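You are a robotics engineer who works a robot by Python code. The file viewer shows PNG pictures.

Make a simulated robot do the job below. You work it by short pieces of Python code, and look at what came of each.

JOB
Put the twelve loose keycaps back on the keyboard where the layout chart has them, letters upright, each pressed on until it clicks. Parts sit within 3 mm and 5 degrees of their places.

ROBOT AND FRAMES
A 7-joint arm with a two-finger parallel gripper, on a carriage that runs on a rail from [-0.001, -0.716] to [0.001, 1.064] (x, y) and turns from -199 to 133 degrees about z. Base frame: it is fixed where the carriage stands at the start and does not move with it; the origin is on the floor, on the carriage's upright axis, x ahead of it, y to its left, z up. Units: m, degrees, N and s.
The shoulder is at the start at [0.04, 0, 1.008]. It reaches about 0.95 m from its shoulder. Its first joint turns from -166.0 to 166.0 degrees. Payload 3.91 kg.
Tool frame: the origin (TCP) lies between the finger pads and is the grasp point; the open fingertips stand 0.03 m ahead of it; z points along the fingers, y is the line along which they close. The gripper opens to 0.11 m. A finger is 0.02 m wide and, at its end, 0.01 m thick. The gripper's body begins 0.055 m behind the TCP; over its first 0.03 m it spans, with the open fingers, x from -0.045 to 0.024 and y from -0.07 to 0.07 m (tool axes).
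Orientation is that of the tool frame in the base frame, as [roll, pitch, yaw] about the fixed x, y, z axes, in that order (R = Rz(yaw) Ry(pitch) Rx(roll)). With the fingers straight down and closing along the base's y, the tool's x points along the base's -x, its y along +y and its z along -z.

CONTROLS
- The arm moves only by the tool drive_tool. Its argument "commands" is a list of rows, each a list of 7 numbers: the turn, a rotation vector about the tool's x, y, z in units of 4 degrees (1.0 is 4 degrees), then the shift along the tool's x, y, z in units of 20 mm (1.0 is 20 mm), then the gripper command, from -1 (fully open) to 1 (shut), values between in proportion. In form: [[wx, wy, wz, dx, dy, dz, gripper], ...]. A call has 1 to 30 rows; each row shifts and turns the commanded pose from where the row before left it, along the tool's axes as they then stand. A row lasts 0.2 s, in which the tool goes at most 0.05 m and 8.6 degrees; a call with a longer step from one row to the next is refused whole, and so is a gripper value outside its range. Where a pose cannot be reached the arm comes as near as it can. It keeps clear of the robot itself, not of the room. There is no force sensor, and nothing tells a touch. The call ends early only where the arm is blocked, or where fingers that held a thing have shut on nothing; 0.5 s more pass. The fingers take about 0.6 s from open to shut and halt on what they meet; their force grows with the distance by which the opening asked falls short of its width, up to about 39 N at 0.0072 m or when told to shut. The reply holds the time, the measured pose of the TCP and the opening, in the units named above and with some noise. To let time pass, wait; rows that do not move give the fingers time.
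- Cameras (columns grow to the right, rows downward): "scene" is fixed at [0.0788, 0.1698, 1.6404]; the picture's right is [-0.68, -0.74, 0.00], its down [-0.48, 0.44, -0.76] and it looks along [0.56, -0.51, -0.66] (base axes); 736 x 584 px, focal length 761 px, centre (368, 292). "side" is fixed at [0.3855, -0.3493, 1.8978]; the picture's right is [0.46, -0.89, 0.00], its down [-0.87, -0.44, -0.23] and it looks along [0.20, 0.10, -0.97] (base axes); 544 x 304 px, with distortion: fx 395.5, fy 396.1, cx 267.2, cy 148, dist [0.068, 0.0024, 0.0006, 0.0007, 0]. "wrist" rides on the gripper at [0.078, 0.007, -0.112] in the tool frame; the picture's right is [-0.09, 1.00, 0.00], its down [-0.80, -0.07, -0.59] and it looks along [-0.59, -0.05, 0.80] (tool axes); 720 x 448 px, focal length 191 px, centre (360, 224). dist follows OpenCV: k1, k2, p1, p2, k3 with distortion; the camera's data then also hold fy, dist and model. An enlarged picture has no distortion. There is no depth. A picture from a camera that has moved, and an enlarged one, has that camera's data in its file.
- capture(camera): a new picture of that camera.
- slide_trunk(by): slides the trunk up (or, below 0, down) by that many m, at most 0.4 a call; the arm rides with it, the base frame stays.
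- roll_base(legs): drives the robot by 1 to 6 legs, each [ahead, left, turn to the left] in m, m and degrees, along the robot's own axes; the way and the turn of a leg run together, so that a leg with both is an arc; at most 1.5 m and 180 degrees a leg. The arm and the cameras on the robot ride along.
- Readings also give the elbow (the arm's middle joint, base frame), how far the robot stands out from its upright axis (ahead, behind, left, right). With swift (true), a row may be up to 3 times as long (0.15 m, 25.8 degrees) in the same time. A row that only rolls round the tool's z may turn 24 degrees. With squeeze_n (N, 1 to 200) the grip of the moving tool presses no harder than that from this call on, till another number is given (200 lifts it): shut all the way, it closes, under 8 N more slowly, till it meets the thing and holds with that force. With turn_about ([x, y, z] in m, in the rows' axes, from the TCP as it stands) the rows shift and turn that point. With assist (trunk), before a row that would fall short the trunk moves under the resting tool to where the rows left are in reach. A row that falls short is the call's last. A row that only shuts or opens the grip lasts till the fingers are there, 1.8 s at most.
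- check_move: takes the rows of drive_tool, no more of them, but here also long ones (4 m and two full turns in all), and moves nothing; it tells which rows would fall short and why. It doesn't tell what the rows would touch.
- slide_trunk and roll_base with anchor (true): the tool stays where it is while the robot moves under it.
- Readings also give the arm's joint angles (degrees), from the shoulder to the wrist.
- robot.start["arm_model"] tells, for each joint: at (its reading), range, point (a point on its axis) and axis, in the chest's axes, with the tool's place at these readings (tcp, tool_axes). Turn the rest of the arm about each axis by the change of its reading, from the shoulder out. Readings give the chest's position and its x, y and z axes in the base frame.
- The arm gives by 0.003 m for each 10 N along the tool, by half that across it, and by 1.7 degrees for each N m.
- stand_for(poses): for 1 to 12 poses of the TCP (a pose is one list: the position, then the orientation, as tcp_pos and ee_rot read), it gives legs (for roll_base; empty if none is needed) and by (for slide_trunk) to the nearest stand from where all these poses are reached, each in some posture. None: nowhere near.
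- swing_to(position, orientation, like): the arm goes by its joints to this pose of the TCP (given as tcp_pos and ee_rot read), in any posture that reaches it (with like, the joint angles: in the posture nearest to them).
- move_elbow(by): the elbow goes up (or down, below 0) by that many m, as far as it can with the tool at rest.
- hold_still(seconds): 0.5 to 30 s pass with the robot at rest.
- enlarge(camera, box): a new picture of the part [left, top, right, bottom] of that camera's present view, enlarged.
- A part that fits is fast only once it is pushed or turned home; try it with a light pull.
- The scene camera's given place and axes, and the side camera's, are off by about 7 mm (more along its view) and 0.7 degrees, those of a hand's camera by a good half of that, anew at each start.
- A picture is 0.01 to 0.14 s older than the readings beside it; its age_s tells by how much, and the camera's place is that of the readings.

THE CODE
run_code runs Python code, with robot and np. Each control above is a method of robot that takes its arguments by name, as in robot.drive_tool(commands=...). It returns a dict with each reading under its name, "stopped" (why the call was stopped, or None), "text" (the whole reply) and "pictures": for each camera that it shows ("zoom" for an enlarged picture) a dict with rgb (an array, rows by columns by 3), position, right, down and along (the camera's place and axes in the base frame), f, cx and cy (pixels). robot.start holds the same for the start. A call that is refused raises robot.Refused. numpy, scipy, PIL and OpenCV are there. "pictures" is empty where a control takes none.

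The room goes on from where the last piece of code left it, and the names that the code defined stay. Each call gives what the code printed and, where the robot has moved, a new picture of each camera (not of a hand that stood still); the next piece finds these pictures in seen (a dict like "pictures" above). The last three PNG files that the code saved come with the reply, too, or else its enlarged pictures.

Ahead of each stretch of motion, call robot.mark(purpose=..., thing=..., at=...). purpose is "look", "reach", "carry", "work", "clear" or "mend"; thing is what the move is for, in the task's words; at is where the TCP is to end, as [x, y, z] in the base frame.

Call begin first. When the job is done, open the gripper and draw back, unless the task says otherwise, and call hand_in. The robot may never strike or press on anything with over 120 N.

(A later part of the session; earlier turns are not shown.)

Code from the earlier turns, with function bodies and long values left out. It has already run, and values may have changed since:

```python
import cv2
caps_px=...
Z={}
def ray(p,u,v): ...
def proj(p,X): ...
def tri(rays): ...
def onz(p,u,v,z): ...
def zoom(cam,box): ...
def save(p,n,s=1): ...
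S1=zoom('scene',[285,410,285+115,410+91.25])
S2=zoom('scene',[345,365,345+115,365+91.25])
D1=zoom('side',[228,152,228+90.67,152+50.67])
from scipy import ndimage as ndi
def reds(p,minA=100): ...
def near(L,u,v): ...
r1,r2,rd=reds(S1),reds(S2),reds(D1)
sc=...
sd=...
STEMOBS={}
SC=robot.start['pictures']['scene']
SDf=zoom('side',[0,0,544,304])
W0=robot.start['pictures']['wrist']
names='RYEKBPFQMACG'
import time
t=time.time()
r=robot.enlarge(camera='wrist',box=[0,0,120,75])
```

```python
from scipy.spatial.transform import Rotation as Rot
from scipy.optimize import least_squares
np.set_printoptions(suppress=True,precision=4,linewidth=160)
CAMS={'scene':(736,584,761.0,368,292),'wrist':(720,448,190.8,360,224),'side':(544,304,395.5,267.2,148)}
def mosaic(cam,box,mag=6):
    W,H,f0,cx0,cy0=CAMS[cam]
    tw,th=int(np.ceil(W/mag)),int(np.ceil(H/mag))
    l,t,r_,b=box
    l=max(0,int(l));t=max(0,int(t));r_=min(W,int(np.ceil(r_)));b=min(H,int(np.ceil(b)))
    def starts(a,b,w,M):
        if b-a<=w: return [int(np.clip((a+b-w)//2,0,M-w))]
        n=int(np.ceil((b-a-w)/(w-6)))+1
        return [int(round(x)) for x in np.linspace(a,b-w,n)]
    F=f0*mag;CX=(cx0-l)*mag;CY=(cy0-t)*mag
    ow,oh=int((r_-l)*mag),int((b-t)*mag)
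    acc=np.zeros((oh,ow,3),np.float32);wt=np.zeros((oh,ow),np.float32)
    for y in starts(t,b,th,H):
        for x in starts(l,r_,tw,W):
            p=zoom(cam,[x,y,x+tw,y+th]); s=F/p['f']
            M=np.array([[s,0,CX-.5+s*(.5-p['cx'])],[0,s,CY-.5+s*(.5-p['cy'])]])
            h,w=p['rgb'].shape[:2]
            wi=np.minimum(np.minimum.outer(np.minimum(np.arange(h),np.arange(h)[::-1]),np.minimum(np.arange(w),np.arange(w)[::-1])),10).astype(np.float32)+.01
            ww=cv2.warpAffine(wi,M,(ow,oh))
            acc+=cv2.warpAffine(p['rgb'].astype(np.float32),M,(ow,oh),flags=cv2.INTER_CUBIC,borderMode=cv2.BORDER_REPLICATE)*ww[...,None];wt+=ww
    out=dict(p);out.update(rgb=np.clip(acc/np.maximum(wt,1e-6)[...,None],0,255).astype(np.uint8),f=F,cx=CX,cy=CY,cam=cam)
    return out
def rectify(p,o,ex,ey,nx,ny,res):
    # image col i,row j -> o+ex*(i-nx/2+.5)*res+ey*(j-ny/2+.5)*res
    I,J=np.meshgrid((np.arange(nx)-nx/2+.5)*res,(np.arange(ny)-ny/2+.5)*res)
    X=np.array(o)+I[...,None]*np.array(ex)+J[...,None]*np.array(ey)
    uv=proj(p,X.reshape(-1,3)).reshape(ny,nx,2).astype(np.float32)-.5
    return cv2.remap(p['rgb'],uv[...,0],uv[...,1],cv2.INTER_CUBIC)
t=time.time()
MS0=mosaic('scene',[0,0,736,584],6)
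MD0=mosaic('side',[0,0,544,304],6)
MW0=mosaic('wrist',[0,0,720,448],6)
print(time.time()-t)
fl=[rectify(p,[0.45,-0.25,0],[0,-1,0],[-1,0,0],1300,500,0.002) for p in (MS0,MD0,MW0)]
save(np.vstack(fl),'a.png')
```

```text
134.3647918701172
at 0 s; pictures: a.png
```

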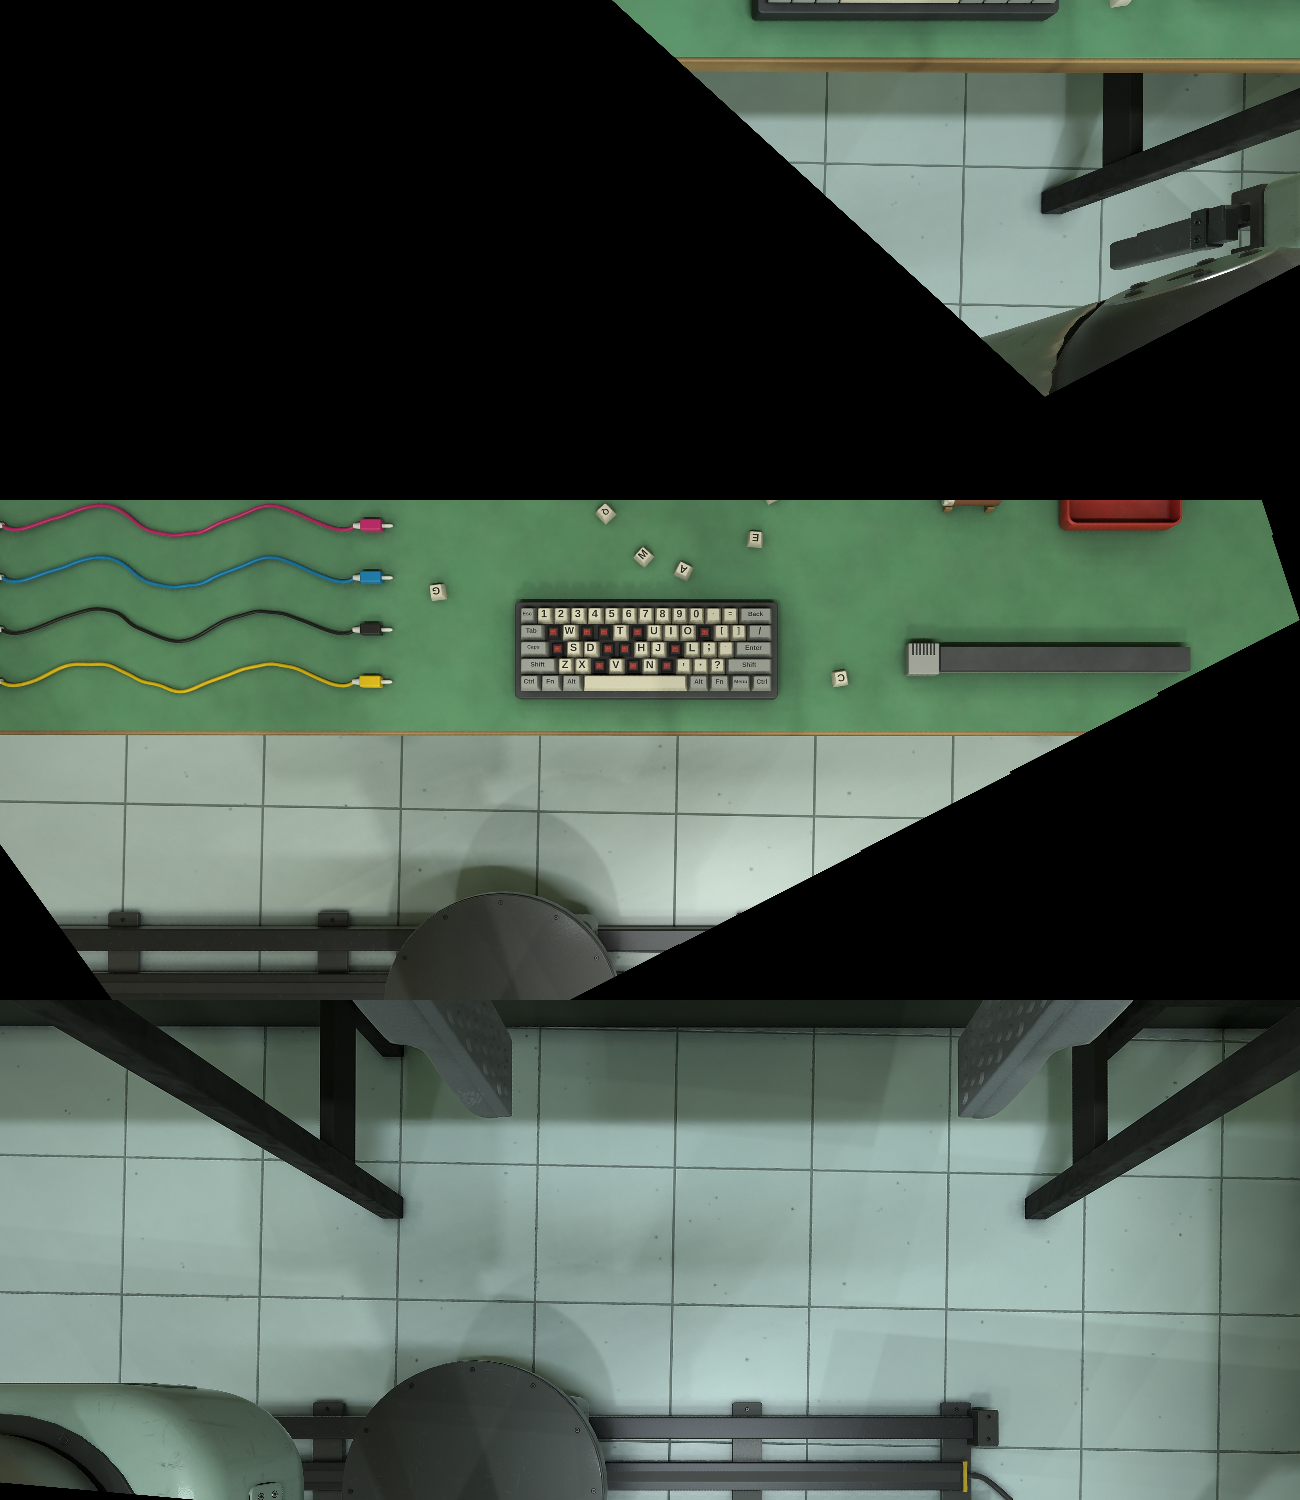

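```python
def gray(a): return a.astype(np.float32).mean(-1)
EX=np.array([0,-1.,0]);EY=np.array([-1.,0,0])
def crossing(p,X):
    X=np.array(X,float)
    a=np.radians(-1.1);R=Rot.from_rotvec([0,0,a]).as_matrix();ex=R@EX;ey=R@EY
    for it in range(3):
        n=120;res=0.0005
        g=gray(rectify(p,X,ex,ey,n,n,res))
        if g.min()<25: return None
        off=[]
        for pr in (np.median(g,0),np.median(g,1)):
            d=ndi.median_filter(pr,41,mode='nearest')-pr
            k=np.argmax(ndi.gaussian_filter1d(d,3))
            if d[k]<15: return None
            w=np.clip(d-0.2*d[k],0,None);w[np.abs(np.arange(n)-k)>12]=0
            off.append(((w*np.arange(n)).sum()/w.sum()-n/2+.5)*res)
        X=X+ex*off[0]+ey*off[1]
    return X
OBS=[] # (viewname, pointname, uv)
VIEWS={'S':MS0,'D':MD0,'W0':MW0}
a=np.radians(-1.1);Rf=Rot.from_rotvec([0,0,a]).as_matrix()
for i in range(-2,3):
    for j in range(-6,6):
        X=np.array([0.335,-0.02,0])+Rf@np.array([i*0.275,j*0.275,0])
        for vn,p in VIEWS.items():
            if (X-p['position'])@p['along']<0.1: continue
            Y=crossing(p,X)
            if Y is not None and np.linalg.norm(Y-X)<0.028:
                OBS.append((vn,('floor',i,j),proj(p,Y)[0]));print(vn,i,j,((Y-X)*1000).round(1))
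kb=[rectify(p,[0.5365,-0.28,0.861],EX,EY,1500,550,0.0002) for p in (MS0,MD0)]
save(np.vstack(kb),'a.png')
pl=[rectify(p,[0.57,0.05,0.835],EX,EY,500,900,0.00025) for p in (MS0,MD0,MW0)]
save(np.hstack(pl),'b.png')
```

```text
W0 -1 -5 [13.4  3.5  0. ]
W0 -1 -4 [12.8  2.2  0. ]
W0 0 -5 [12.5  5.1  0. ]
W0 0 -4 [12.3  3.6  0. ]
W0 0 -3 [12.1  2.2  0. ]
D 0 -2 [-7.2 -8.2  0. ]
W0 0 -2 [11.6  1.2  0. ]
D 0 -1 [-7.6 -7.5  0. ]
W0 0 -1 [11.3  0.1  0. ]
D 0 0 [-7.9 -7.   0. ]
W0 0 0 [11.  0.  0.]
D 0 1 [-8.  -6.4  0. ]
W0 0 1 [10.8  0.4  0. ]
D 0 2 [-8.2 -5.9  0. ]
W0 0 2 [10.5  0.7  0. ]
D 0 3 [-8.4 -5.5  0. ]
W0 0 3 [10.2  1.3  0. ]
W0 0 4 [9.9 2.2 0. ]
W0 0 5 [9.7 3.7 0. ]
W0 1 -5 [10.8  6.9  0. ]
W0 1 -3 [10.1  3.2  0. ]
W0 1 -2 [10.3  1.8  0. ]
W0 1 -1 [10.1  0.7  0. ]
W0 1 0 [10.1  0.   0. ]
W0 1 1 [10. -0.  0.]
W0 1 3 [9.6 0.3 0. ]
W0 1 4 [9.6 0.8 0. ]
W0 1 5 [9.6 1.7 0. ]
at 0 s; pictures: a.png, b.png
```

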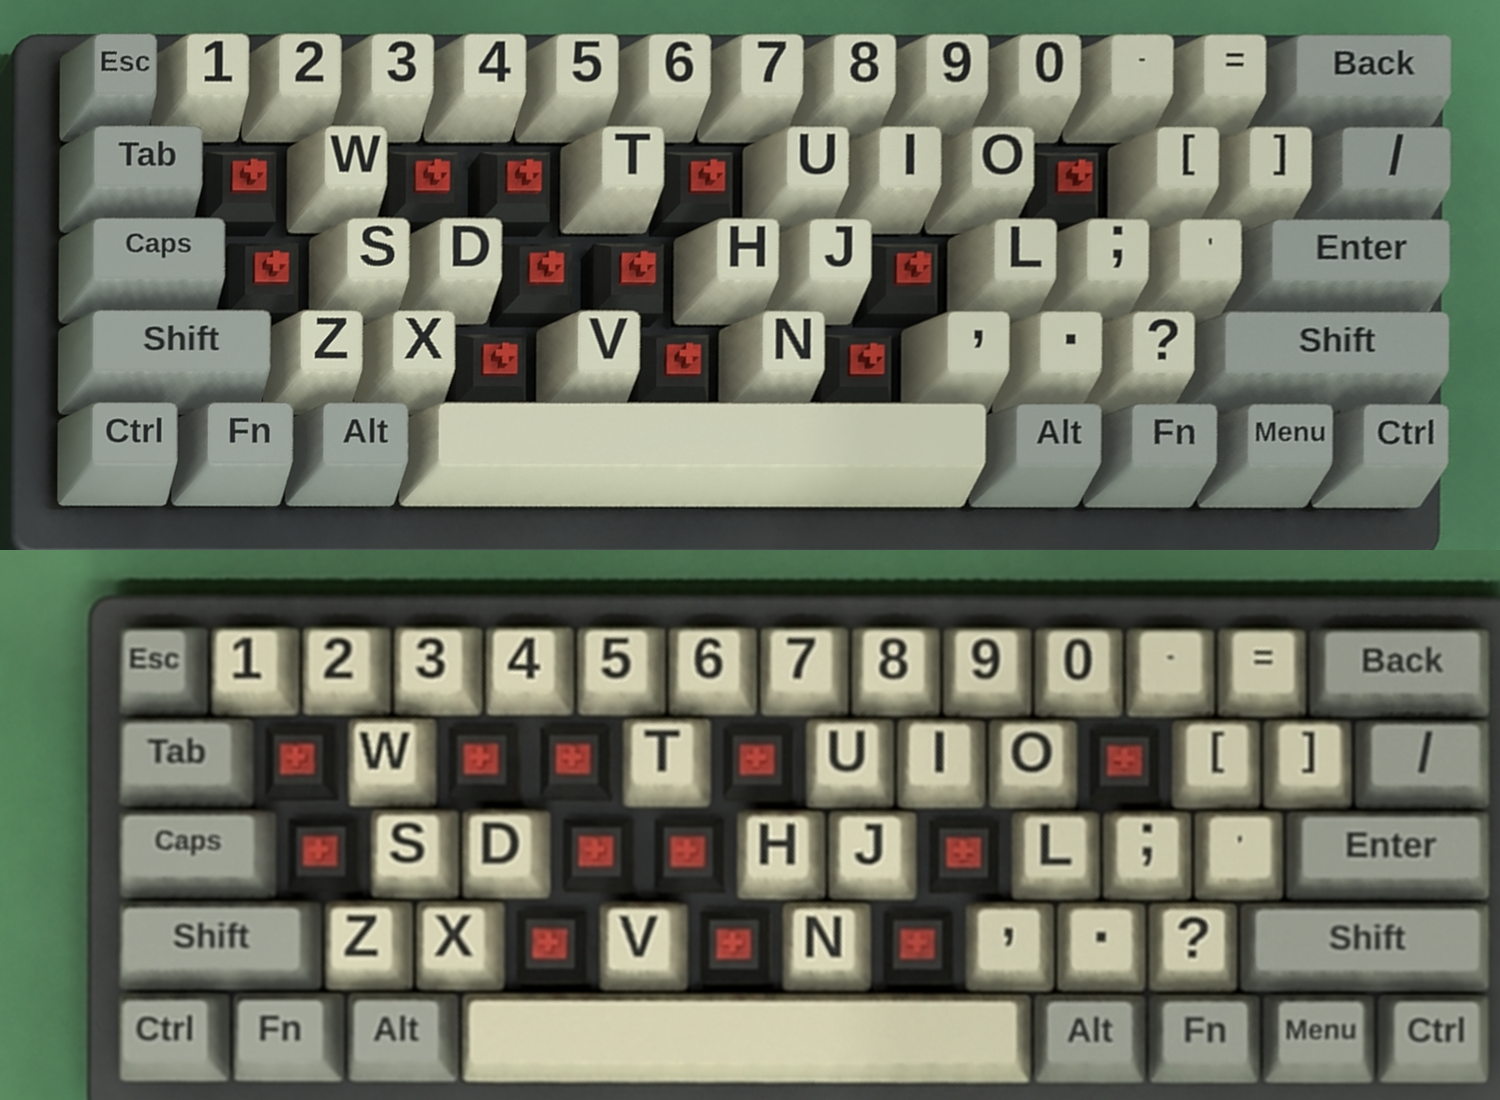

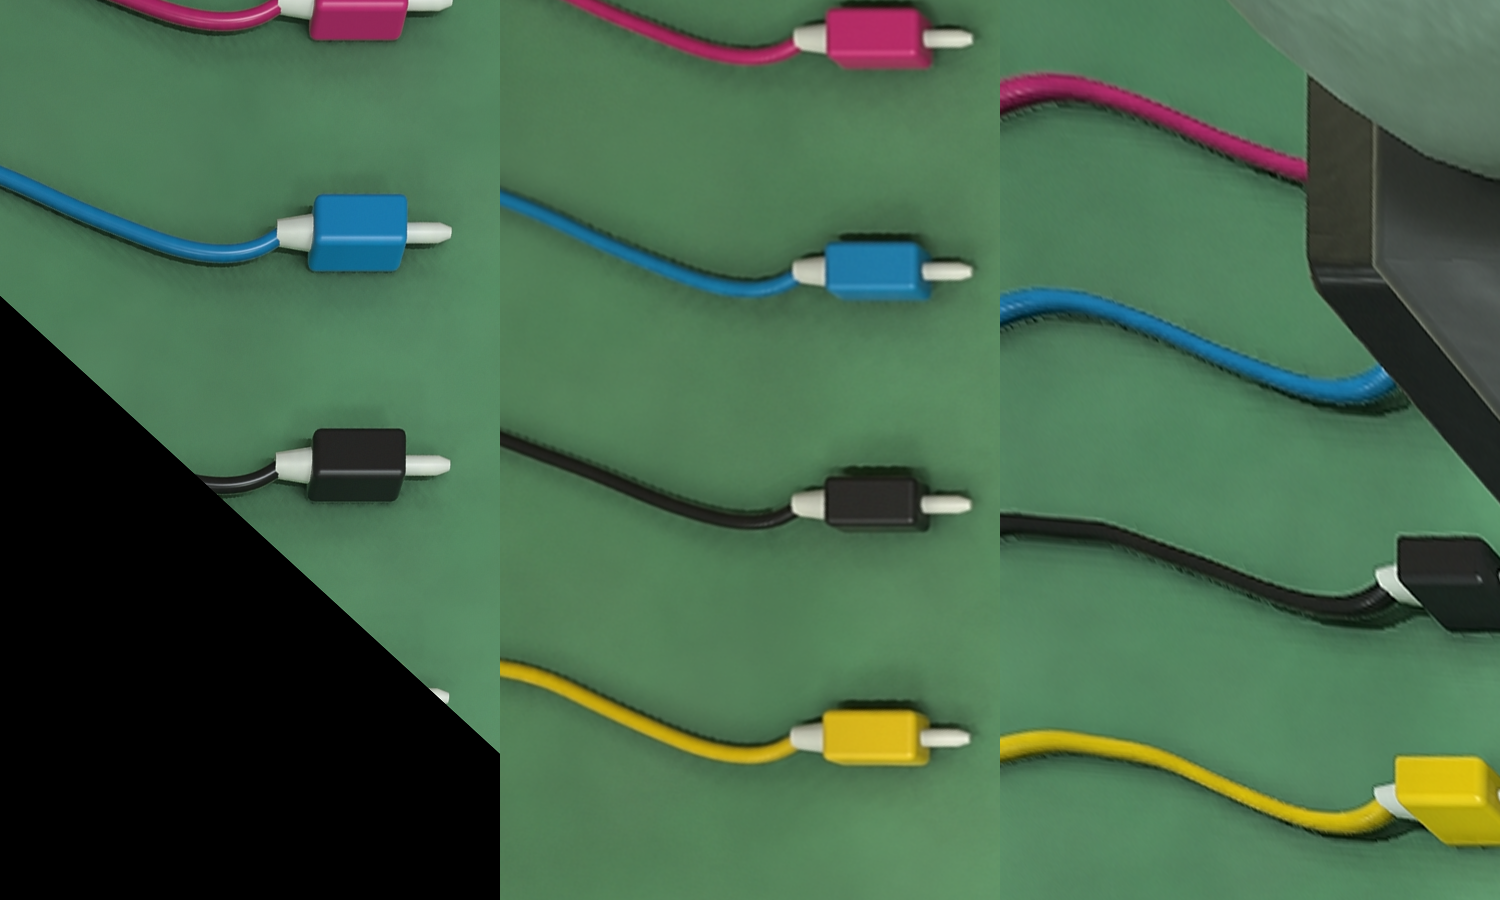

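```python
def rpt(o,nx,ny,res,i,j): return np.array(o)+EX*(i-nx/2)*res+EY*(j-ny/2)*res
for (i,j),(a,b) in {(1,-2):(826,162),(1,-3):(963,165),(0,-3):(960,304)}.items():
    Y=crossing(MS0,rpt([0.45,-0.25,0],1300,500,0.002,a,b))
    if Y is not None: OBS.append(('S',('floor',i,j),proj(MS0,Y)[0]));print(i,j,Y-(np.array([0.335,-0.02,0])+Rf@np.array([i*0.275,j*0.275,0])))
# layout: (col centre in u from keyboard centre, row: +up)
LAY={}
for s,c0,row in (('1234567890-=',1.5,2),('QWERTYUIOP[]',2.0,1),("ASDFGHJKL;'",2.25,0),('ZXCVBNM,.?',2.75,-1)):
    for i,ch in enumerate(s): LAY[ch]=(c0+i-7.5,row)
LOOSE='RYEKBPFQMACG'
FIX=[c for c in LAY if c not in LOOSE and c not in "-'W"]
def ink(p,X,yaw=0,half=0.0056,its=3,dbg=False):
    X=np.array(X,float);R=Rot.from_rotvec([0,0,np.radians(yaw)]).as_matrix();ex=R@EX;ey=R@EY
    res=0.0001;n=int(2*half/res)+30
    for it in range(its):
        g=gray(rectify(p,X,ex,ey,n,n,res))
        if (g<1).mean()>0.05: return None
        c=g[25:-25,25:-25];bg=np.percentile(c,80);lo=np.percentile(c,1)
        if bg<90 or bg-lo<50: return None
        m=ndi.gaussian_filter(g,1)<lo+0.45*(bg-lo)
        l,k=ndi.label(m);keep=np.zeros_like(m)
        for q,sl in enumerate(ndi.find_objects(l)):
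            if min(sl[0].start,sl[1].start)>1 and max(sl[0].stop,sl[1].stop)<n-1 and (l==q+1).sum()>120: keep|=l==q+1
        if keep.sum()<150: return None
        w=np.clip((bg-g)/(bg-lo)*2-0.5,0,1)*ndi.binary_dilation(keep,iterations=3)
        cy,cx=ndi.center_of_mass(w)
        X=X+ex*(cx-n/2+.5)*res+ey*(cy-n/2+.5)*res
    return X,w.sum()*0.01
AREA={}
for vn,p,(a,b) in (('S',MS0,(747,247)),('D',MD0,(777,845-550))):
    H=rpt([0.5365,-0.28,0.861],1500,550,0.0002,a,b)
    for ch in FIX:
        X=H+EX*(LAY[ch][0]-LAY['H'][0])*0.0185-EY*LAY[ch][1]*0.0185
        r=ink(p,X)
        if r is not None and np.linalg.norm(r[0]-X)<0.0025:
            OBS.append((vn,('key',ch),proj(p,r[0])[0]));AREA.setdefault(ch,[]).append(round(r[1],1))
print(AREA)
# loose caps
tp=[(115,96),(355-240,96),(597-480,97),(833-720,102),(120,340-240),(360-240,336-240),(589-480,328-240),(837-720,340-240),(112,577-480),(355-240,576-480),(598-480,580-480),(837-720,580-480)]
CAP0={}
for i,n in enumerate(LOOSE):
    X=onz(Z[i],368-120+tp[i][0],292-120+tp[i][1],0.838);CAP0[n]=X
save(np.vstack([np.hstack([rectify(MS0,CAP0[n],EX,EY,300,300,0.0001) for n in LOOSE[k*4:k*4+4]]) for k in range(3)]),'a.png')
print(CAP0)
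```

```text
1 -2 [ 0.0237 -0.0252  0.    ]
1 -3 [ 0.0231 -0.0276  0.    ]
{'1': [np.float32(18.2), np.float32(17.6)], '2': [np.float32(21.9), np.float32(20.9)], '3': [np.float32(21.4), np.float32(20.3)], '4': [np.float32(21.9), np.float32(21.1)], '5': [np.float32(23.5), np.float32(23.1)], '6': [np.float32(24.1), np.float32(23.5)], '7': [np.float32(16.6), np.float32(15.8)], '8': [np.float32(25.1), np.float32(25.3)], '9': [np.float32(24.3), np.float32(23.9)], '0': [np.float32(23.0), np.float32(22.8)], '=': [np.float32(4.1), np.float32(5.3)], 'T': [np.float32(18.9), np.float32(18.6)], 'U': [np.float32(26.4), np.float32(26.2)], 'I': [np.float32(12.6), np.float32(12.3)], 'O': [np.float32(28.8), np.float32(28.3)], '[': [np.float32(9.3), np.float32(9.7)], ']': [np.float32(9.1), np.float32(9.5)], 'S': [np.float32(25.0), np.float32(24.6)], 'D': [np.float32(31.6), np.float32(31.1)], 'H': [np.float32(29.7), np.float32(29.1)], 'J': [np.float32(18.3), np.float32(17.5)], 'L': [np.float32(17.8), np.float32(17.4)], ';': [np.float32(6.8), np.float32(6.8)], 'Z': [np.float32(23.3), np.float32(22.8)], 'X': [np.float32(24.2), np.float32(23.8)], 'V': [np.float32(22.4), np.float32(21.6)], 'N': [np.float32(31.9), np.float32(31.1)], ',': [np.float32(3.8), np.float32(4.0)], '.': [np.float32(3.2), np.float32(3.2)], '?': [np.float32(15.4), np.float32(14.7)]}
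{'R': array([ 0.8401, -0.4586,  0.838 ]), 'Y': array([ 0.7218, -0.4266,  0.838 ]), 'E': array([ 0.6692, -0.4074,  0.838 ]), 'K': array([ 0.7906, -0.3121,  0.838 ]), 'B': array([ 0.8128, -0.2658,  0.838 ]), 'P': array([ 0.7973, -0.2058,  0.838 ]), 'F': array([ 0.7571, -0.1965,  0.838 ]), 'Q': array([ 0.6982, -0.2394,  0.838 ]), 'M': array([ 0.6504, -0.2813,  0.838 ]), 'A': array([ 0.6335, -0.3257,  0.838 ]), 'C': array([ 0.5128, -0.5027,  0.838 ]), 'G': array([ 0.6098, -0.05  ,  0.838 ])}
at 0 s; pictures: a.png
```

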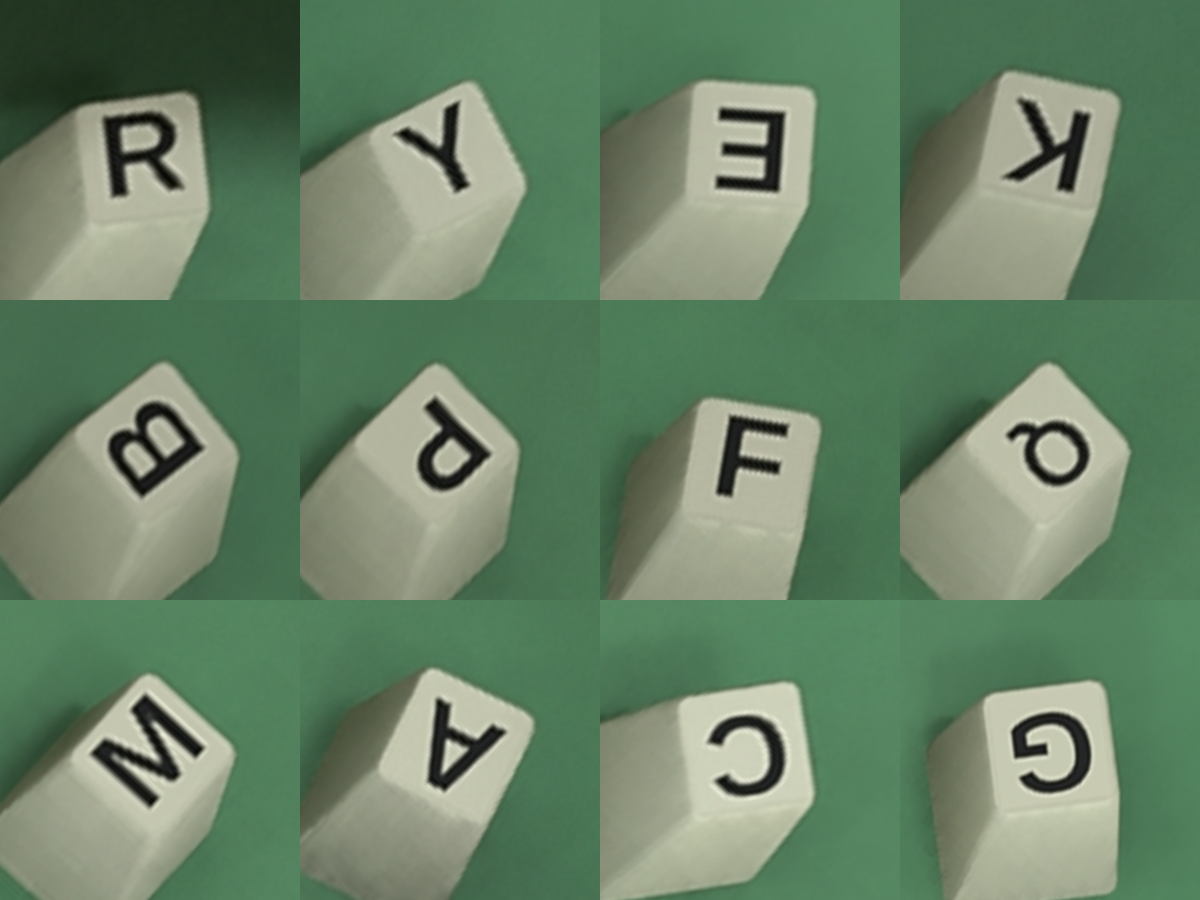

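```python
HEAD=dict(R=6,Y=28,E=176,K=168,B=128,P=223,F=-9,Q=227,M=48,A=153,C=188,G=187)
for n in LOOSE:
    r=ink(MS0,CAP0[n],HEAD[n]); OBS.append(('S',('cap',n),proj(MS0,r[0])[0]))
    if n in 'YEFQMACG':
        r2=ink(MD0,CAP0[n]+np.array([-0.0105,-0.0055,0]),HEAD[n]); print(n,r[1],r2[1],r2[0]-r[0]); OBS.append(('D',('cap',n),proj(MD0,r2[0])[0]))
for vn,p,L in (('S',MS0,{'b':(277,233),'k':(276,466)}),('D',MD0,{'b':(293,270),'k':(292,504),'y':(291,737)}),('W0',MW0,{'k':(386,577),'y':(384,797)})):
    for k,(a,b) in L.items(): OBS.append((vn,('free','plug'+k),proj(p,rpt([0.57,0.05,0.835],500,900,0.00025,a,b))[0]))
for k in STEMOBS:
    for vn,P,(p,uv) in zip('SD',(MS0,MD0),STEMOBS[k]):
        OBS.append((vn,('stem',k),proj(P,onz(p,*uv,0.85))[0]))
def crop(p,u,v,h=60,s=4):
    u=int(round(u));v=int(round(v))
    a=cv2.getRectSubPix(p['rgb'],(2*h,2*h),(u-.5,v-.5))
    return cv2.resize(a,None,fx=s,fy=s,interpolation=cv2.INTER_CUBIC),(u-h,v-h)
cs=[];
for p,L in ((MS0,[(227*4,391*4),(633*4,193*4),(668*4,185*4)]),(MD0,[proj(MD0,onz(SDf,a/2,b/2,1.1))[0] for a,b in [(444,99),(817,272),(846,299)]])):
    row=[crop(p,*uv,h=50) for uv in L];print([r[1] for r in row]);cs.append(np.hstack([r[0] for r in row]))
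save(np.vstack(cs),'a.png')
def RT(r): return Rot.from_euler('xyz',r['ee_rot'],degrees=True).as_matrix(),np.array(r['tcp_pos'])
R0,t0=RT(robot.start)
cs=[]
for sy in (-1,1):
    P=np.array([[0.01,sy*0.055,0.03],[-0.01,sy*0.055,0.03],[-0.01,sy*0.055,0.0],[0.01,sy*0.055,0.0],[0.01,sy*0.055,0.03],[0.01,sy*0.065,0.03]])
    uv=proj(MW0,P@R0.T+t0);im,o=crop(MW0,*uv[:4].mean(0),h=180,s=2);print(o)
    cv2.polylines(im,[((uv-o)*2).astype(np.int32)],False,(255,0,0),1);cs.append(im)
save(np.hstack(cs),'b.png')
print(R0.T@(W0['position']-t0),R0.T@np.c_[W0['right'],W0['down'],W0['along']])
```

```text
Y 17.523228 18.332022 [-0.0108 -0.0038  0.    ]
E 27.980375 28.3648 [-0.0105 -0.0042  0.    ]
F 21.978394 21.180328 [-0.0106 -0.0044  0.    ]
Q 19.375048 20.437893 [-0.0103 -0.0045  0.    ]
M 37.32171 36.68915 [-0.0103 -0.0047  0.    ]
A 25.481806 24.69998 [-0.0102 -0.0046  0.    ]
C 22.849743 22.924545 [-0.0102 -0.0049  0.    ]
G 28.297533 27.48057 [-0.0103 -0.0048  0.    ]
[(858, 1514), (2482, 722), (2622, 690)]
[(1285, 250), (2380, 758), (2465, 837)]
(1548, 1097)
(2396, 1033)
[ 0.0774  0.0089 -0.1127] [[-0.0881 -0.8018 -0.5911]
 [ 0.9961 -0.0711 -0.052 ]
 [-0.0002 -0.5933  0.8049]]
at 0 s; pictures: a.png, b.png
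```

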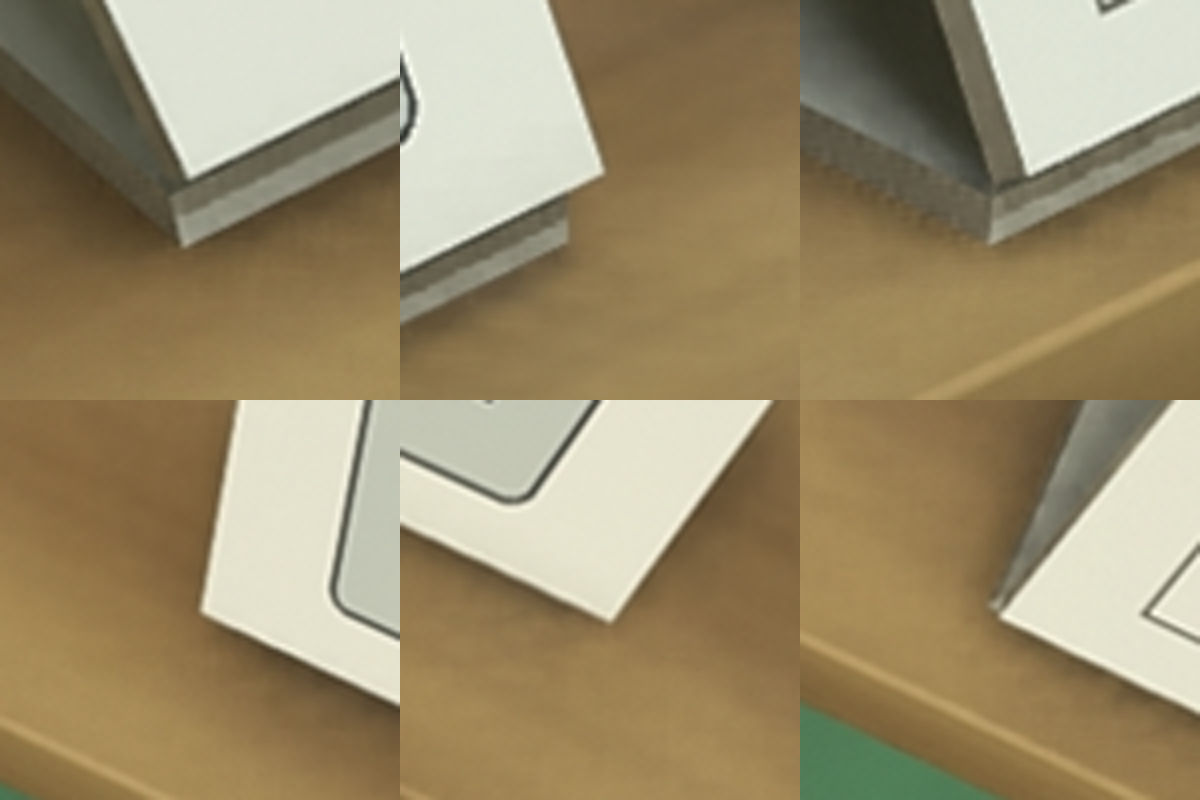

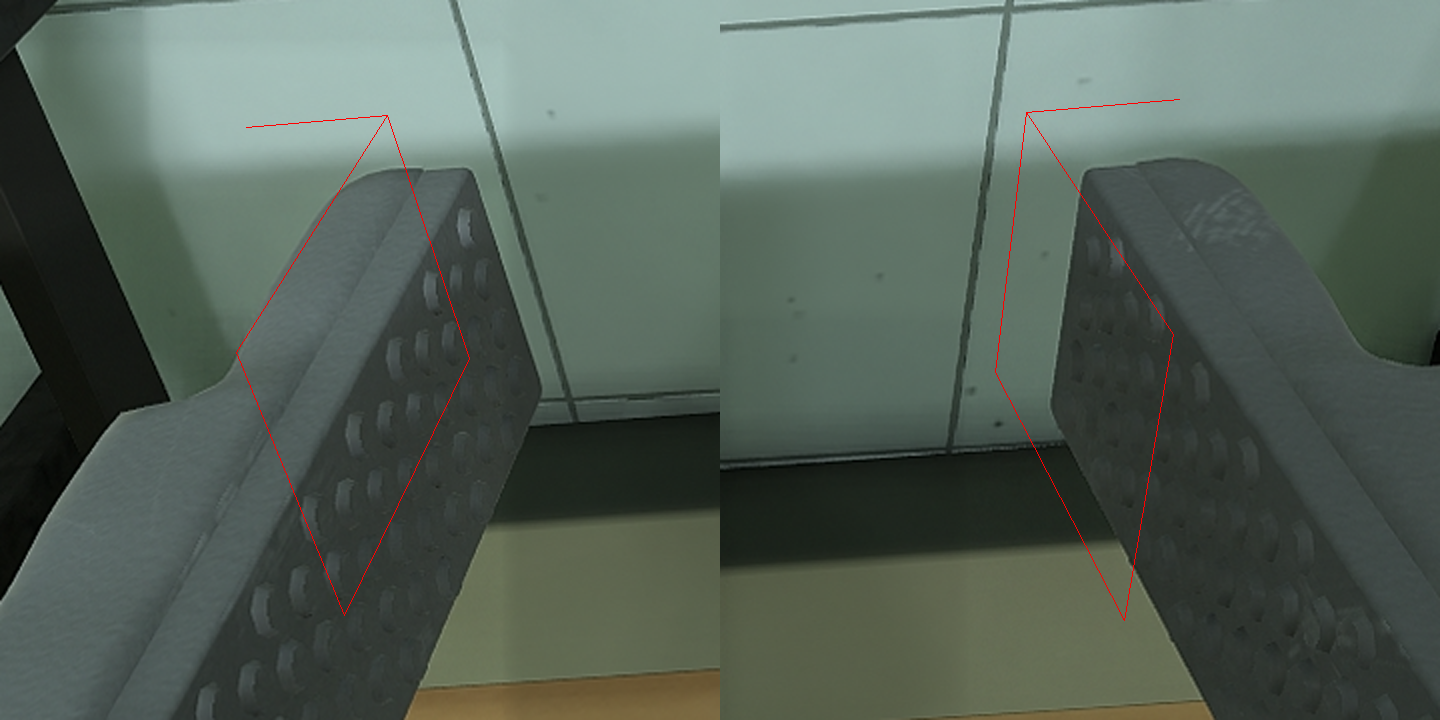

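```python
for vn,L in (('S',[(858+189/4,1514+180/4),(2482+205/4,722+172/4),(2622+228/4,690+177/4)]),('D',[(1285+201/4,250+212/4),(2380+211/4,758+224/4),(2465+200/4,837+217/4)])):
    for i,uv in enumerate(L): OBS.append((vn,('free','chart%d'%i),np.array(uv)))
FINOBS=[((0.01,-0.055,0.03),(1548+471/2,1097+165/2)),((-0.01,-0.055,0.03),(1548+544/2,1097+392/2)),((0.01,0.055,0.03),(2396+(1084-720)/2,1033+169/2)),((-0.01,0.055,0.03),(2396+(1050-720)/2,1033+413/2))]
def Rc(p):
    M=np.c_[p['right'],p['down'],p['along']];U,_,V=np.linalg.svd(M);return U@V
def corr(p,c):
    R=Rc(p);q=dict(p);q['position']=p['position']+R@c[3:6];R=R@Rot.from_rotvec(c[:3]).as_matrix()
    q['right'],q['down'],q['along']=R.T;return q
Rt0=np.array(robot.start['arm_model']['tool_axes']).T
TC_R=np.diag([-1,1,-1.]).T@Rc(W0);TC_t=np.array([0.0777,0.0072,-0.1122])
def toolpose(p):
    R=Rc(p)@TC_R.T;return R,p['position']-R@TC_t
class BA:
    def __init__(s): s.v={};s.pr={}
    def add(s,k,v,sig=None,mean=None):
        if k not in s.v: s.v[k]=np.array(v,float)
        if sig is not None: s.pr[k]=(np.array(v if mean is None else mean,float),np.array(sig,float))
B=BA();d2r=np.pi/180
B.add('S',np.zeros(6),[.5*d2r]*3+[.005,.005,.01]);B.add('D',np.zeros(6),[.5*d2r]*3+[.005,.005,.01]);B.add('W',np.zeros(6),[.3*d2r]*3+[.003,.003,.005])
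B.add('floor',[0.335,-0.02,-1.1*d2r,0.275]);B.add('kb',[0.5365,-0.287,0,0.0187,0.855,0.849]);B.add('zcap',[0.836])
B.add('stemb',np.zeros(2),[.0002,.0002])
def kbX(v,ch,off=(0,0),z=None):
    x0,y0,psi,u,zt,zs=v['kb'];c,r=LAY[ch];a=r*u+off[0];b=-c*u+off[1]
    return np.array([x0+np.cos(psi)*a-np.sin(psi)*b,y0+np.sin(psi)*a+np.cos(psi)*b,zt if z is None else z])
def point(v,pn,vn=None):
    t=pn[0]
    if t=='floor':
        x,y,a,s=v['floor'];return np.array([x+s*(np.cos(a)*pn[1]-np.sin(a)*pn[2]),y+s*(np.sin(a)*pn[1]+np.cos(a)*pn[2]),0])
    if t=='key': return kbX(v,pn[1],v[pn])
    if t=='stem': return kbX(v,pn[1],v['stemb'] if vn=='S' else (0,0),v['kb'][5])
    if t=='cap': return np.r_[v[pn],v['zcap']]
    return v[pn]
def camof(v,vn):
    p=VIEWS[vn]
    if vn[0]=='W':
        q=corr(p,v['W'])
        return corr(q,v[('n',vn)]) if ('n',vn) in v else q
    return corr(p,v[vn[0]])
SIG={'floor':0.6,'key':0.4,'cap':0.4,'stem':0.6,'free':1.5}
def solve(nsig=(0.02*d2r,0.0002),finsig=4,verbose=True):
    for vn,pn,uv in OBS:
        if pn[0]=='key': B.add(pn,[0.0007,0],[.002,.002])
        elif pn[0]=='cap': B.add(pn,CAP0[pn[1]][:2])
        elif pn[0]=='free' and pn not in B.v: B.add(pn,tri([ray(VIEWS[a],*c) for a,b,c in OBS if b==pn])[0])
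        if vn[0]=='W': B.add(('n',vn),np.zeros(6),[nsig[0]]*3+[nsig[1]]*3)
    ks=list(B.v);ix=np.cumsum([0]+[len(B.v[k]) for k in ks])
    un=lambda x:{k:x[ix[i]:ix[i+1]] for i,k in enumerate(ks)}
    by={}
    for o in OBS: by.setdefault(o[0],[]).append(o)
    def f(x,rep=False):
        v=un(x);out=[]
        for vn,L in by.items():
            e=proj(camof(v,vn),np.array([point(v,o[1],vn) for o in L]))-np.array([o[2] for o in L])
            if rep:
                for t in SIG:
                    m=[o[1][0]==t for o in L]
                    if any(m): print(vn,t,sum(m),np.sqrt((e[m]**2).mean()).round(2),end=' | ')
                print()
            out.append((e/np.array([SIG[o[1][0]] for o in L])[:,None]).ravel())
        R,t=toolpose(MW0);e=proj(corr(MW0,v['W']),np.array([R@a+t for a,b in FINOBS]))-np.array([b for a,b in FINOBS]);out.append(e.ravel()/finsig)
        if rep: print('fing',e.round(1).tolist())
        for k,(m,s) in B.pr.items(): out.append((v[k]-m)/s)
        return np.concatenate(out)
    x0=np.concatenate([B.v[k] for k in ks])
    s=least_squares(f,x0,x_scale=0.001,loss='soft_l1',f_scale=2,max_nfev=40)
    B.v=un(s.x);sd=un(np.sqrt(np.diag(np.linalg.inv(s.jac.T@s.jac))));B.sd=sd
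    if verbose:
        f(s.x,True)
        for k in ['S','D','W']+[k for k in ks if k[0]=='n']: print(k,(B.v[k][:3]/d2r).round(2),(B.v[k][3:]*1000).round(2),'+-',(sd[k][3:]*1000).round(2))
        for k in ('floor','kb','zcap','stemb'): print(k,(B.v[k]*1000).round(2),(sd[k]*1000).round(2))
solve()
print([(k,B.v[k]) for k in B.v if k[0]=='free'])
```

```text
W0 floor 22 0.16 | W0 free 2 0.3 | 
D floor 6 0.1 | D key 30 0.1 | D cap 8 0.14 | D stem 12 0.09 | D free 6 0.58 | 
S floor 2 0.28 | S key 30 0.06 | S cap 12 0.06 | S stem 12 0.09 | S free 5 0.25 | 
fing [[-0.4, -1.1], [1.0, 2.4], [-0.2, -2.9], [-0.8, 0.8]]
S [-0.41 -0.26  0.03] [ 1.24  4.67 -2.95] +- [2.22 1.51 1.68]
D [ 0.48  0.19 -0.  ] [ 0.83 -2.39  5.8 ] +- [1.4  1.87 1.58]
W [-0.34 -0.15 -0.01] [-2.64 -3.62 -3.35] +- [0.42 0.35 0.82]
('n', 'W0') [-0. -0.  0.] [-0.  0. -0.] +- [0.2 0.2 0.2]
floor [348.33 -25.1  -19.16 274.84] [1.58 0.72 3.18 0.19]
kb [ 548.84 -287.05   -1.89   18.94  832.63  826.09] [1.11 1.31 3.28 0.03 1.33 1.37]
zcap [810.09] [1.3]
stemb [0.01 0.  ] [0.14 0.17]
[(('free', 'plugb'), array([0.6338, 0.0499, 0.8067])), (('free', 'plugk'), array([0.5741, 0.0499, 0.8064])), (('free', 'plugy'), array([0.5147, 0.0511, 0.8056])), (('free', 'chart0'), array([ 0.7046, -0.0831,  1.1238])), (('free', 'chart1'), array([ 0.7077, -0.5019,  1.1238])), (('free', 'chart2'), array([ 0.6954, -0.5367,  1.1235]))]
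at 0 s; pictures: none, as the robot has not moved
```

```python
from skimage import measure
```

```text
Traceback (most recent call last):
  File "code12", line 2, in <module>
    from skimage import measure
ModuleNotFoundError: No module named 'skimage'
at 0 s; pictures: none, as the robot has not moved
```

```python
def rsq(hw,r,z,n=5):
    P=[]
    for k in range(4):
        a=np.pi/2*k+np.linspace(0,np.pi/2,n);c=(hw-r)*np.sqrt(2)*np.array([np.cos(np.pi/4+np.pi/2*k),np.sin(np.pi/4+np.pi/2*k)])
        P.append(np.c_[c[0]+r*np.cos(a),c[1]+r*np.sin(a),np.full(n,z)])
    return np.vstack(P)
def capmodel(dim): b,t,h,rb,rt=dim;return np.vstack([rsq(t,rt,0),rsq(b,rb,-h)])   # origin: top centre, x = letter up
def Rz(a): return Rot.from_euler('z',a,degrees=True).as_matrix()
DIRS=np.c_[np.cos(np.arange(120)*3*d2r),np.sin(np.arange(120)*3*d2r)]
def sil(p,X,rad=0.02):
    uv=proj(p,X-np.array([0,0,0.004]))[0];h=int(p['f']*rad/((X-p['position'])@p['along']))
    s=3;a,o=crop(p,*uv,h=h,s=s);a=a.astype(np.float32)
    g=ndi.gaussian_filter(a[...,0]-0.75*a[...,1],1.5)
    bgv=np.median(np.r_[g[0],g[-1],g[:,0],g[:,-1]])
    m=ndi.binary_fill_holes(g>(bgv+30)/2);l,k=ndi.label(m);m=l==l[h*s,h*s]
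    ys,xs=np.nonzero(m&~ndi.binary_erosion(m))
    return np.c_[(xs+.5)/s+o[0],(ys+.5)/s+o[1]]
cS,cD=camof(B.v,'S'),camof(B.v,'D')
SIL=[]
for n in LOOSE:
    X=point(B.v,('cap',n))
    SIL.append((n,cS,(sil(cS,X)@DIRS.T).max(0)))
    if n in 'YEFQMACG': SIL.append((n,cD,(sil(cD,X)@DIRS.T).max(0)))
zc=B.v['zcap'][0]
def f(x):
    M=capmodel(x[:5]);o=[]
    for n,p,s in SIL:
        i=5+3*LOOSE.index(n);o.append((proj(p,M@Rz(x[i+2]*1000).T+np.r_[x[i:i+2],zc])@DIRS.T).max(0)-s)
    return np.concatenate(o)
x0=np.r_[0.009,0.0063,0.011,0.001,0.001,np.concatenate([np.r_[B.v[('cap',n)],HEAD[n]/1000] for n in LOOSE])]
s=least_squares(f,x0,x_scale=.001,loss='soft_l1',f_scale=.5);DIM=s.x[:5];print(DIM*1000,np.sqrt((s.fun.reshape(-1,120)**2).mean(1)).round(2))
CAP={};INKOFF={}
for i,n in enumerate(LOOSE):
    x=s.x[5+3*i:8+3*i];CAP[n]=np.r_[x[:2],zc];HEAD[n]=x[2]*1000
    INKOFF[n]=Rz(HEAD[n]).T@(point(B.v,('cap',n))-CAP[n]);print(n,CAP[n],round(HEAD[n],1),INKOFF[n]*1000)
save(np.vstack([np.hstack([rectify(cS,CAP[n],Rz(HEAD[n])@EX,Rz(HEAD[n])@EY,200,200,0.0001) for n in LOOSE[k*6:k*6+6]]) for k in range(2)]),'a.png')
zt=zc-DIM[2]
print('table z',zt,'wall',onz(cS,400*4,440*4,zt),onz(cS,812*4,213*4,zt))
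print('shelf',onz(cS,0,218*6,1.12),onz(cS,990*4,35*4,1.12),onz(cS,0,523*4,1.12))
cW=camof(B.v,'W0')
for u,v in ((480+700/4.5,298+587/4.5),(480+700/4.5,298+631/4.5),(480+547/4.5,298+376/4.5),(178,407)):
    o,d=ray(cW,u*6,v*6);print(o+d*(0.692-o[0])/d[0],o+d*(0.9-o[0])/d[0])
```

```text
[ 8.9274  6.5694 11.0122  1.2439  1.6619] [0.26 0.29 0.38 0.26 0.38 0.22 0.22 0.25 0.18 0.22 0.24 0.28 0.26 0.24 0.38 0.3  0.22 0.2  0.32 0.33]
R [ 0.8519 -0.4619  0.8101] 6.4 [1.2732 0.2916 0.    ]
Y [ 0.7313 -0.4305  0.8101] 26.8 [ 1.4282 -0.0378  0.    ]
E [ 0.679  -0.4115  0.8101] 175.7 [0.3506 0.6251 0.    ]
K [ 0.8037 -0.3133  0.8101] 167.5 [0.2885 0.6874 0.    ]
B [ 0.8264 -0.2666  0.8101] 128.1 [0.3801 0.1833 0.    ]
P [ 0.8107 -0.2034  0.8101] 223.9 [1.2677 0.7243 0.    ]
F [ 0.7673 -0.1955  0.8101] -9.5 [1.5465 0.8193 0.    ]
Q [ 0.7091 -0.2392  0.8101] 222.7 [0.7511 0.1525 0.    ]
M [ 0.659  -0.283   0.8101] 47.7 [ 0.7767 -0.1447  0.    ]
A [ 0.6426 -0.3288  0.8101] 153.8 [0.1467 0.0074 0.    ]
C [ 0.5183 -0.5089  0.8101] 188.7 [0.3937 0.6638 0.    ]
G [ 0.6185 -0.0459  0.8101] 187.4 [0.2408 0.3388 0.    ]
table z 0.7990808955933361 wall [ 0.8929 -0.341   0.7991] [ 0.8899 -1.0705  0.7991]
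shelf [0.8966 0.0045 1.12  ] [ 0.688  -1.0625  1.12  ] [0.6877 0.0905 1.12  ]
[0.692  0.0838 1.1031] [0.9    0.2559 1.082 ]
[0.692  0.0707 1.1153] [0.9    0.238  1.0987]
[0.692  0.0901 1.0332] [0.9    0.2645 0.9864]
[ 0.692  -0.8636  1.0612] [ 0.9    -1.0385  1.0248]
at 0 s; pictures: a.png
```

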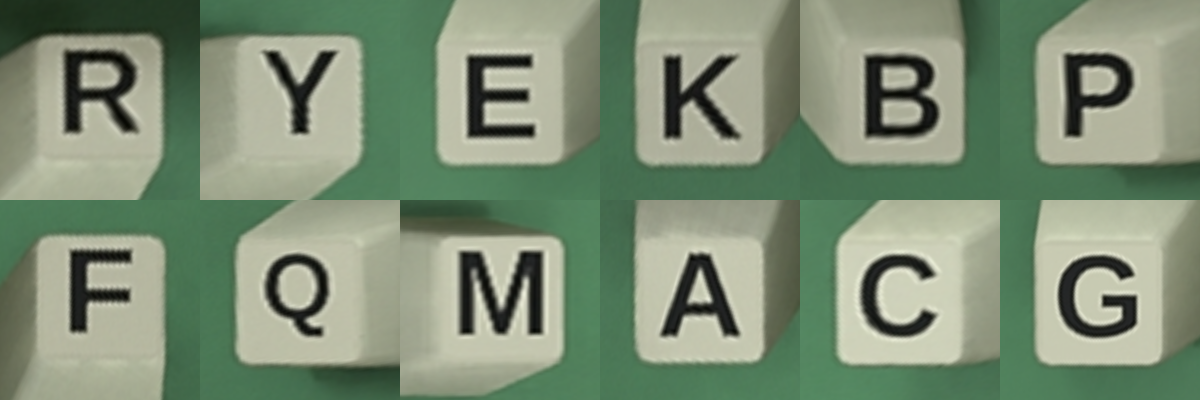

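```python
from scipy.spatial.transform import Slerp
from scipy.interpolate import PchipInterpolator
RD=np.diag([-1,1,-1.])
def Rtool(phi,th=0): # th>0: wrist leans to the camera side (tool +x)
    return Rz(phi)@RD@Rot.from_euler('y',-th,degrees=True).as_matrix()
def gcmd(w): return float(np.clip(1-w/0.055,-1,1))
TIP=np.array([0,0,0.03])
# state: commanded fingertip-centre position, phi, tilt, opening
Rs,ts=toolpose(MW0)
ST=dict(p=ts+Rs@TIP,phi=0.,th=0.,w=0.11)
LOG=[]
def rows_from(S):
    rows=[];R=Rtool(ST['phi'],ST['th']);t=ST['p']-R@TIP
    for s in S:
        R2=Rtool(s[3],s[4]);t2=s[:3]-R2@TIP
        rows.append(list(Rot.from_matrix(R.T@R2).as_rotvec(degrees=True)/4)+list(R.T@(t2-t)/0.02)+[gcmd(s[5])]);R,t=R2,t2
    return [[float(x) for x in r] for r in rows]
def plan(wps,v=0.04,wv=8.3,nmin=1):
    W=np.array([np.r_[ST['p'],ST['phi'],ST['th'],ST['w']]]+[np.array(w,float) for w in wps])
    d=np.maximum(np.maximum(np.linalg.norm(np.diff(W[:,:3],axis=0),axis=1)/v,np.linalg.norm(np.diff(W[:,3:5],axis=0),axis=1)/wv),0.3)
    s=np.r_[0,np.cumsum(d)];F=PchipInterpolator(s/s[-1],W)
    for n in range(max(nmin,1),200):
        ramp=np.minimum(np.minimum(np.arange(n)+1,n-np.arange(n)),3)
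        S=F(np.cumsum(ramp)/ramp.sum());r=np.array(rows_from(S))
        if np.linalg.norm(r[:,:3],axis=1).max()*4<=wv and np.linalg.norm(r[:,3:6],axis=1).max()*.02<=v: return S
def run(S,**kw):
    global LAST
    S=np.array(S,float)
    for i in range(0,len(S),30):
        C=S[i:i+30];r=robot.drive_tool(commands=rows_from(C),**kw);LAST=r
        ST.update(p=C[-1][:3].copy(),phi=C[-1][3],th=C[-1][4],w=C[-1][5])
        if r['stopped']: print('STOPPED',r['text']);raise RuntimeError(r['stopped'])
    return report(r)
def report(r):
    p=r['pictures'].get('wrist') or robot.capture(camera='wrist')['pictures']['wrist']
    R,t=toolpose(p);tip=t+R@TIP;Rr,tr=RT(r)
    LOG.append((dict(ST),R,t,Rr,tr,r['joint angles'],r['chest position']))
    print('t',r['clock'],'tip',tip,'tip-cmd',((tip-ST['p'])*1000).round(1),'rot err',Rot.from_matrix(R@Rtool(ST['phi'],ST['th']).T).as_rotvec(degrees=True).round(2),'read-cam',((tr-t)*1000).round(1),'w',r['gripper_width'],'q',r['joint angles'])
    return r
def go(*wps,v=0.04,wv=8.3,nmin=1,**kw): return run(plan(wps,v,wv,nmin),**kw)
def tcp_at(p,phi,th=0): return [round(float(x),4) for x in np.array(p)-Rtool(phi,th)@TIP]
robot.mark(purpose='reach',thing='keycap M',at=tcp_at(CAP['M']-[0,0,0.0035],47.7))
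r=robot.roll_base(legs=[[0,-0.32,0]]);print(r['text'])
p=robot.capture(camera='wrist')['pictures']['wrist'];R,t=toolpose(p);ST['p']=t+R@TIP;print(ST,Rot.from_matrix(R@RD.T).as_rotvec(degrees=True))
S=plan([[0.56,-0.30,0.875,35,0,0.03]]);print(len(S),robot.check_move(commands=rows_from(S))['text'])
r=run(S);print(r['text'])
```

```text
clock: 2.2
tcp_pos: [0.2077, -0.7064, 1.0491]
ee_rot: [179.9, 0.0, -179.8]
gripper_width: 0.1099
joint angles: [59.7, 7.5, -7.9, 109.1, 1.2, 63.5, -68.1]
elbow: [0.0762, -0.3932, 1.3795]
trunk travel left (down, up): [-0.453, 0.137]
robot x, y, heading: [-0.0026, -0.314, 0.3]
stands out: [0.257, 0.209, 1.591, 0.61]
chest position: [-0.0001, -0.3167, 1.009]
chest axes: [[1.0, 0.0045, 0.0], [-0.0045, 1.0, -0.0001], [0.0, 0.0001, 1.0]]
{'p': array([ 0.2077, -0.7074,  1.0175]), 'phi': 0.0, 'th': 0.0, 'w': 0.11} [0.0048 0.065  0.4092]
16 every row is in reach
t 6.1 tip [ 0.5599 -0.2982  0.8743] tip-cmd [-0.1  1.8 -0.7] rot err [0.09 0.06 0.26] read-cam [0.8 0.5 0.3] w 0.0292 q [10.9, 31.2, 16.7, 100.7, -11.1, 49.8, -24.3]
clock: 6.1
tcp_pos: [0.5608, -0.2977, 0.9046]
ee_rot: [179.8, 0.0, -144.6]
gripper_width: 0.0292
joint angles: [10.9, 31.2, 16.7, 100.7, -11.1, 49.8, -24.3]
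elbow: [0.2666, -0.3482, 1.3144]
joints allow a turn about the tool's z of: [250.0, -190.0]
trunk travel left (down, up): [-0.453, 0.137]
robot x, y, heading: [0.0014, -0.3201, 0.2]
stands out: [0.612, 0.209, 1.592, 0.61]
chest position: [0.001, -0.3171, 1.0076]
chest axes: [[1.0, 0.0045, -0.0001], [-0.0045, 1.0, -0.0001], [0.0001, 0.0001, 1.0]]
at 6 s; pictures: scene, wrist, side
```

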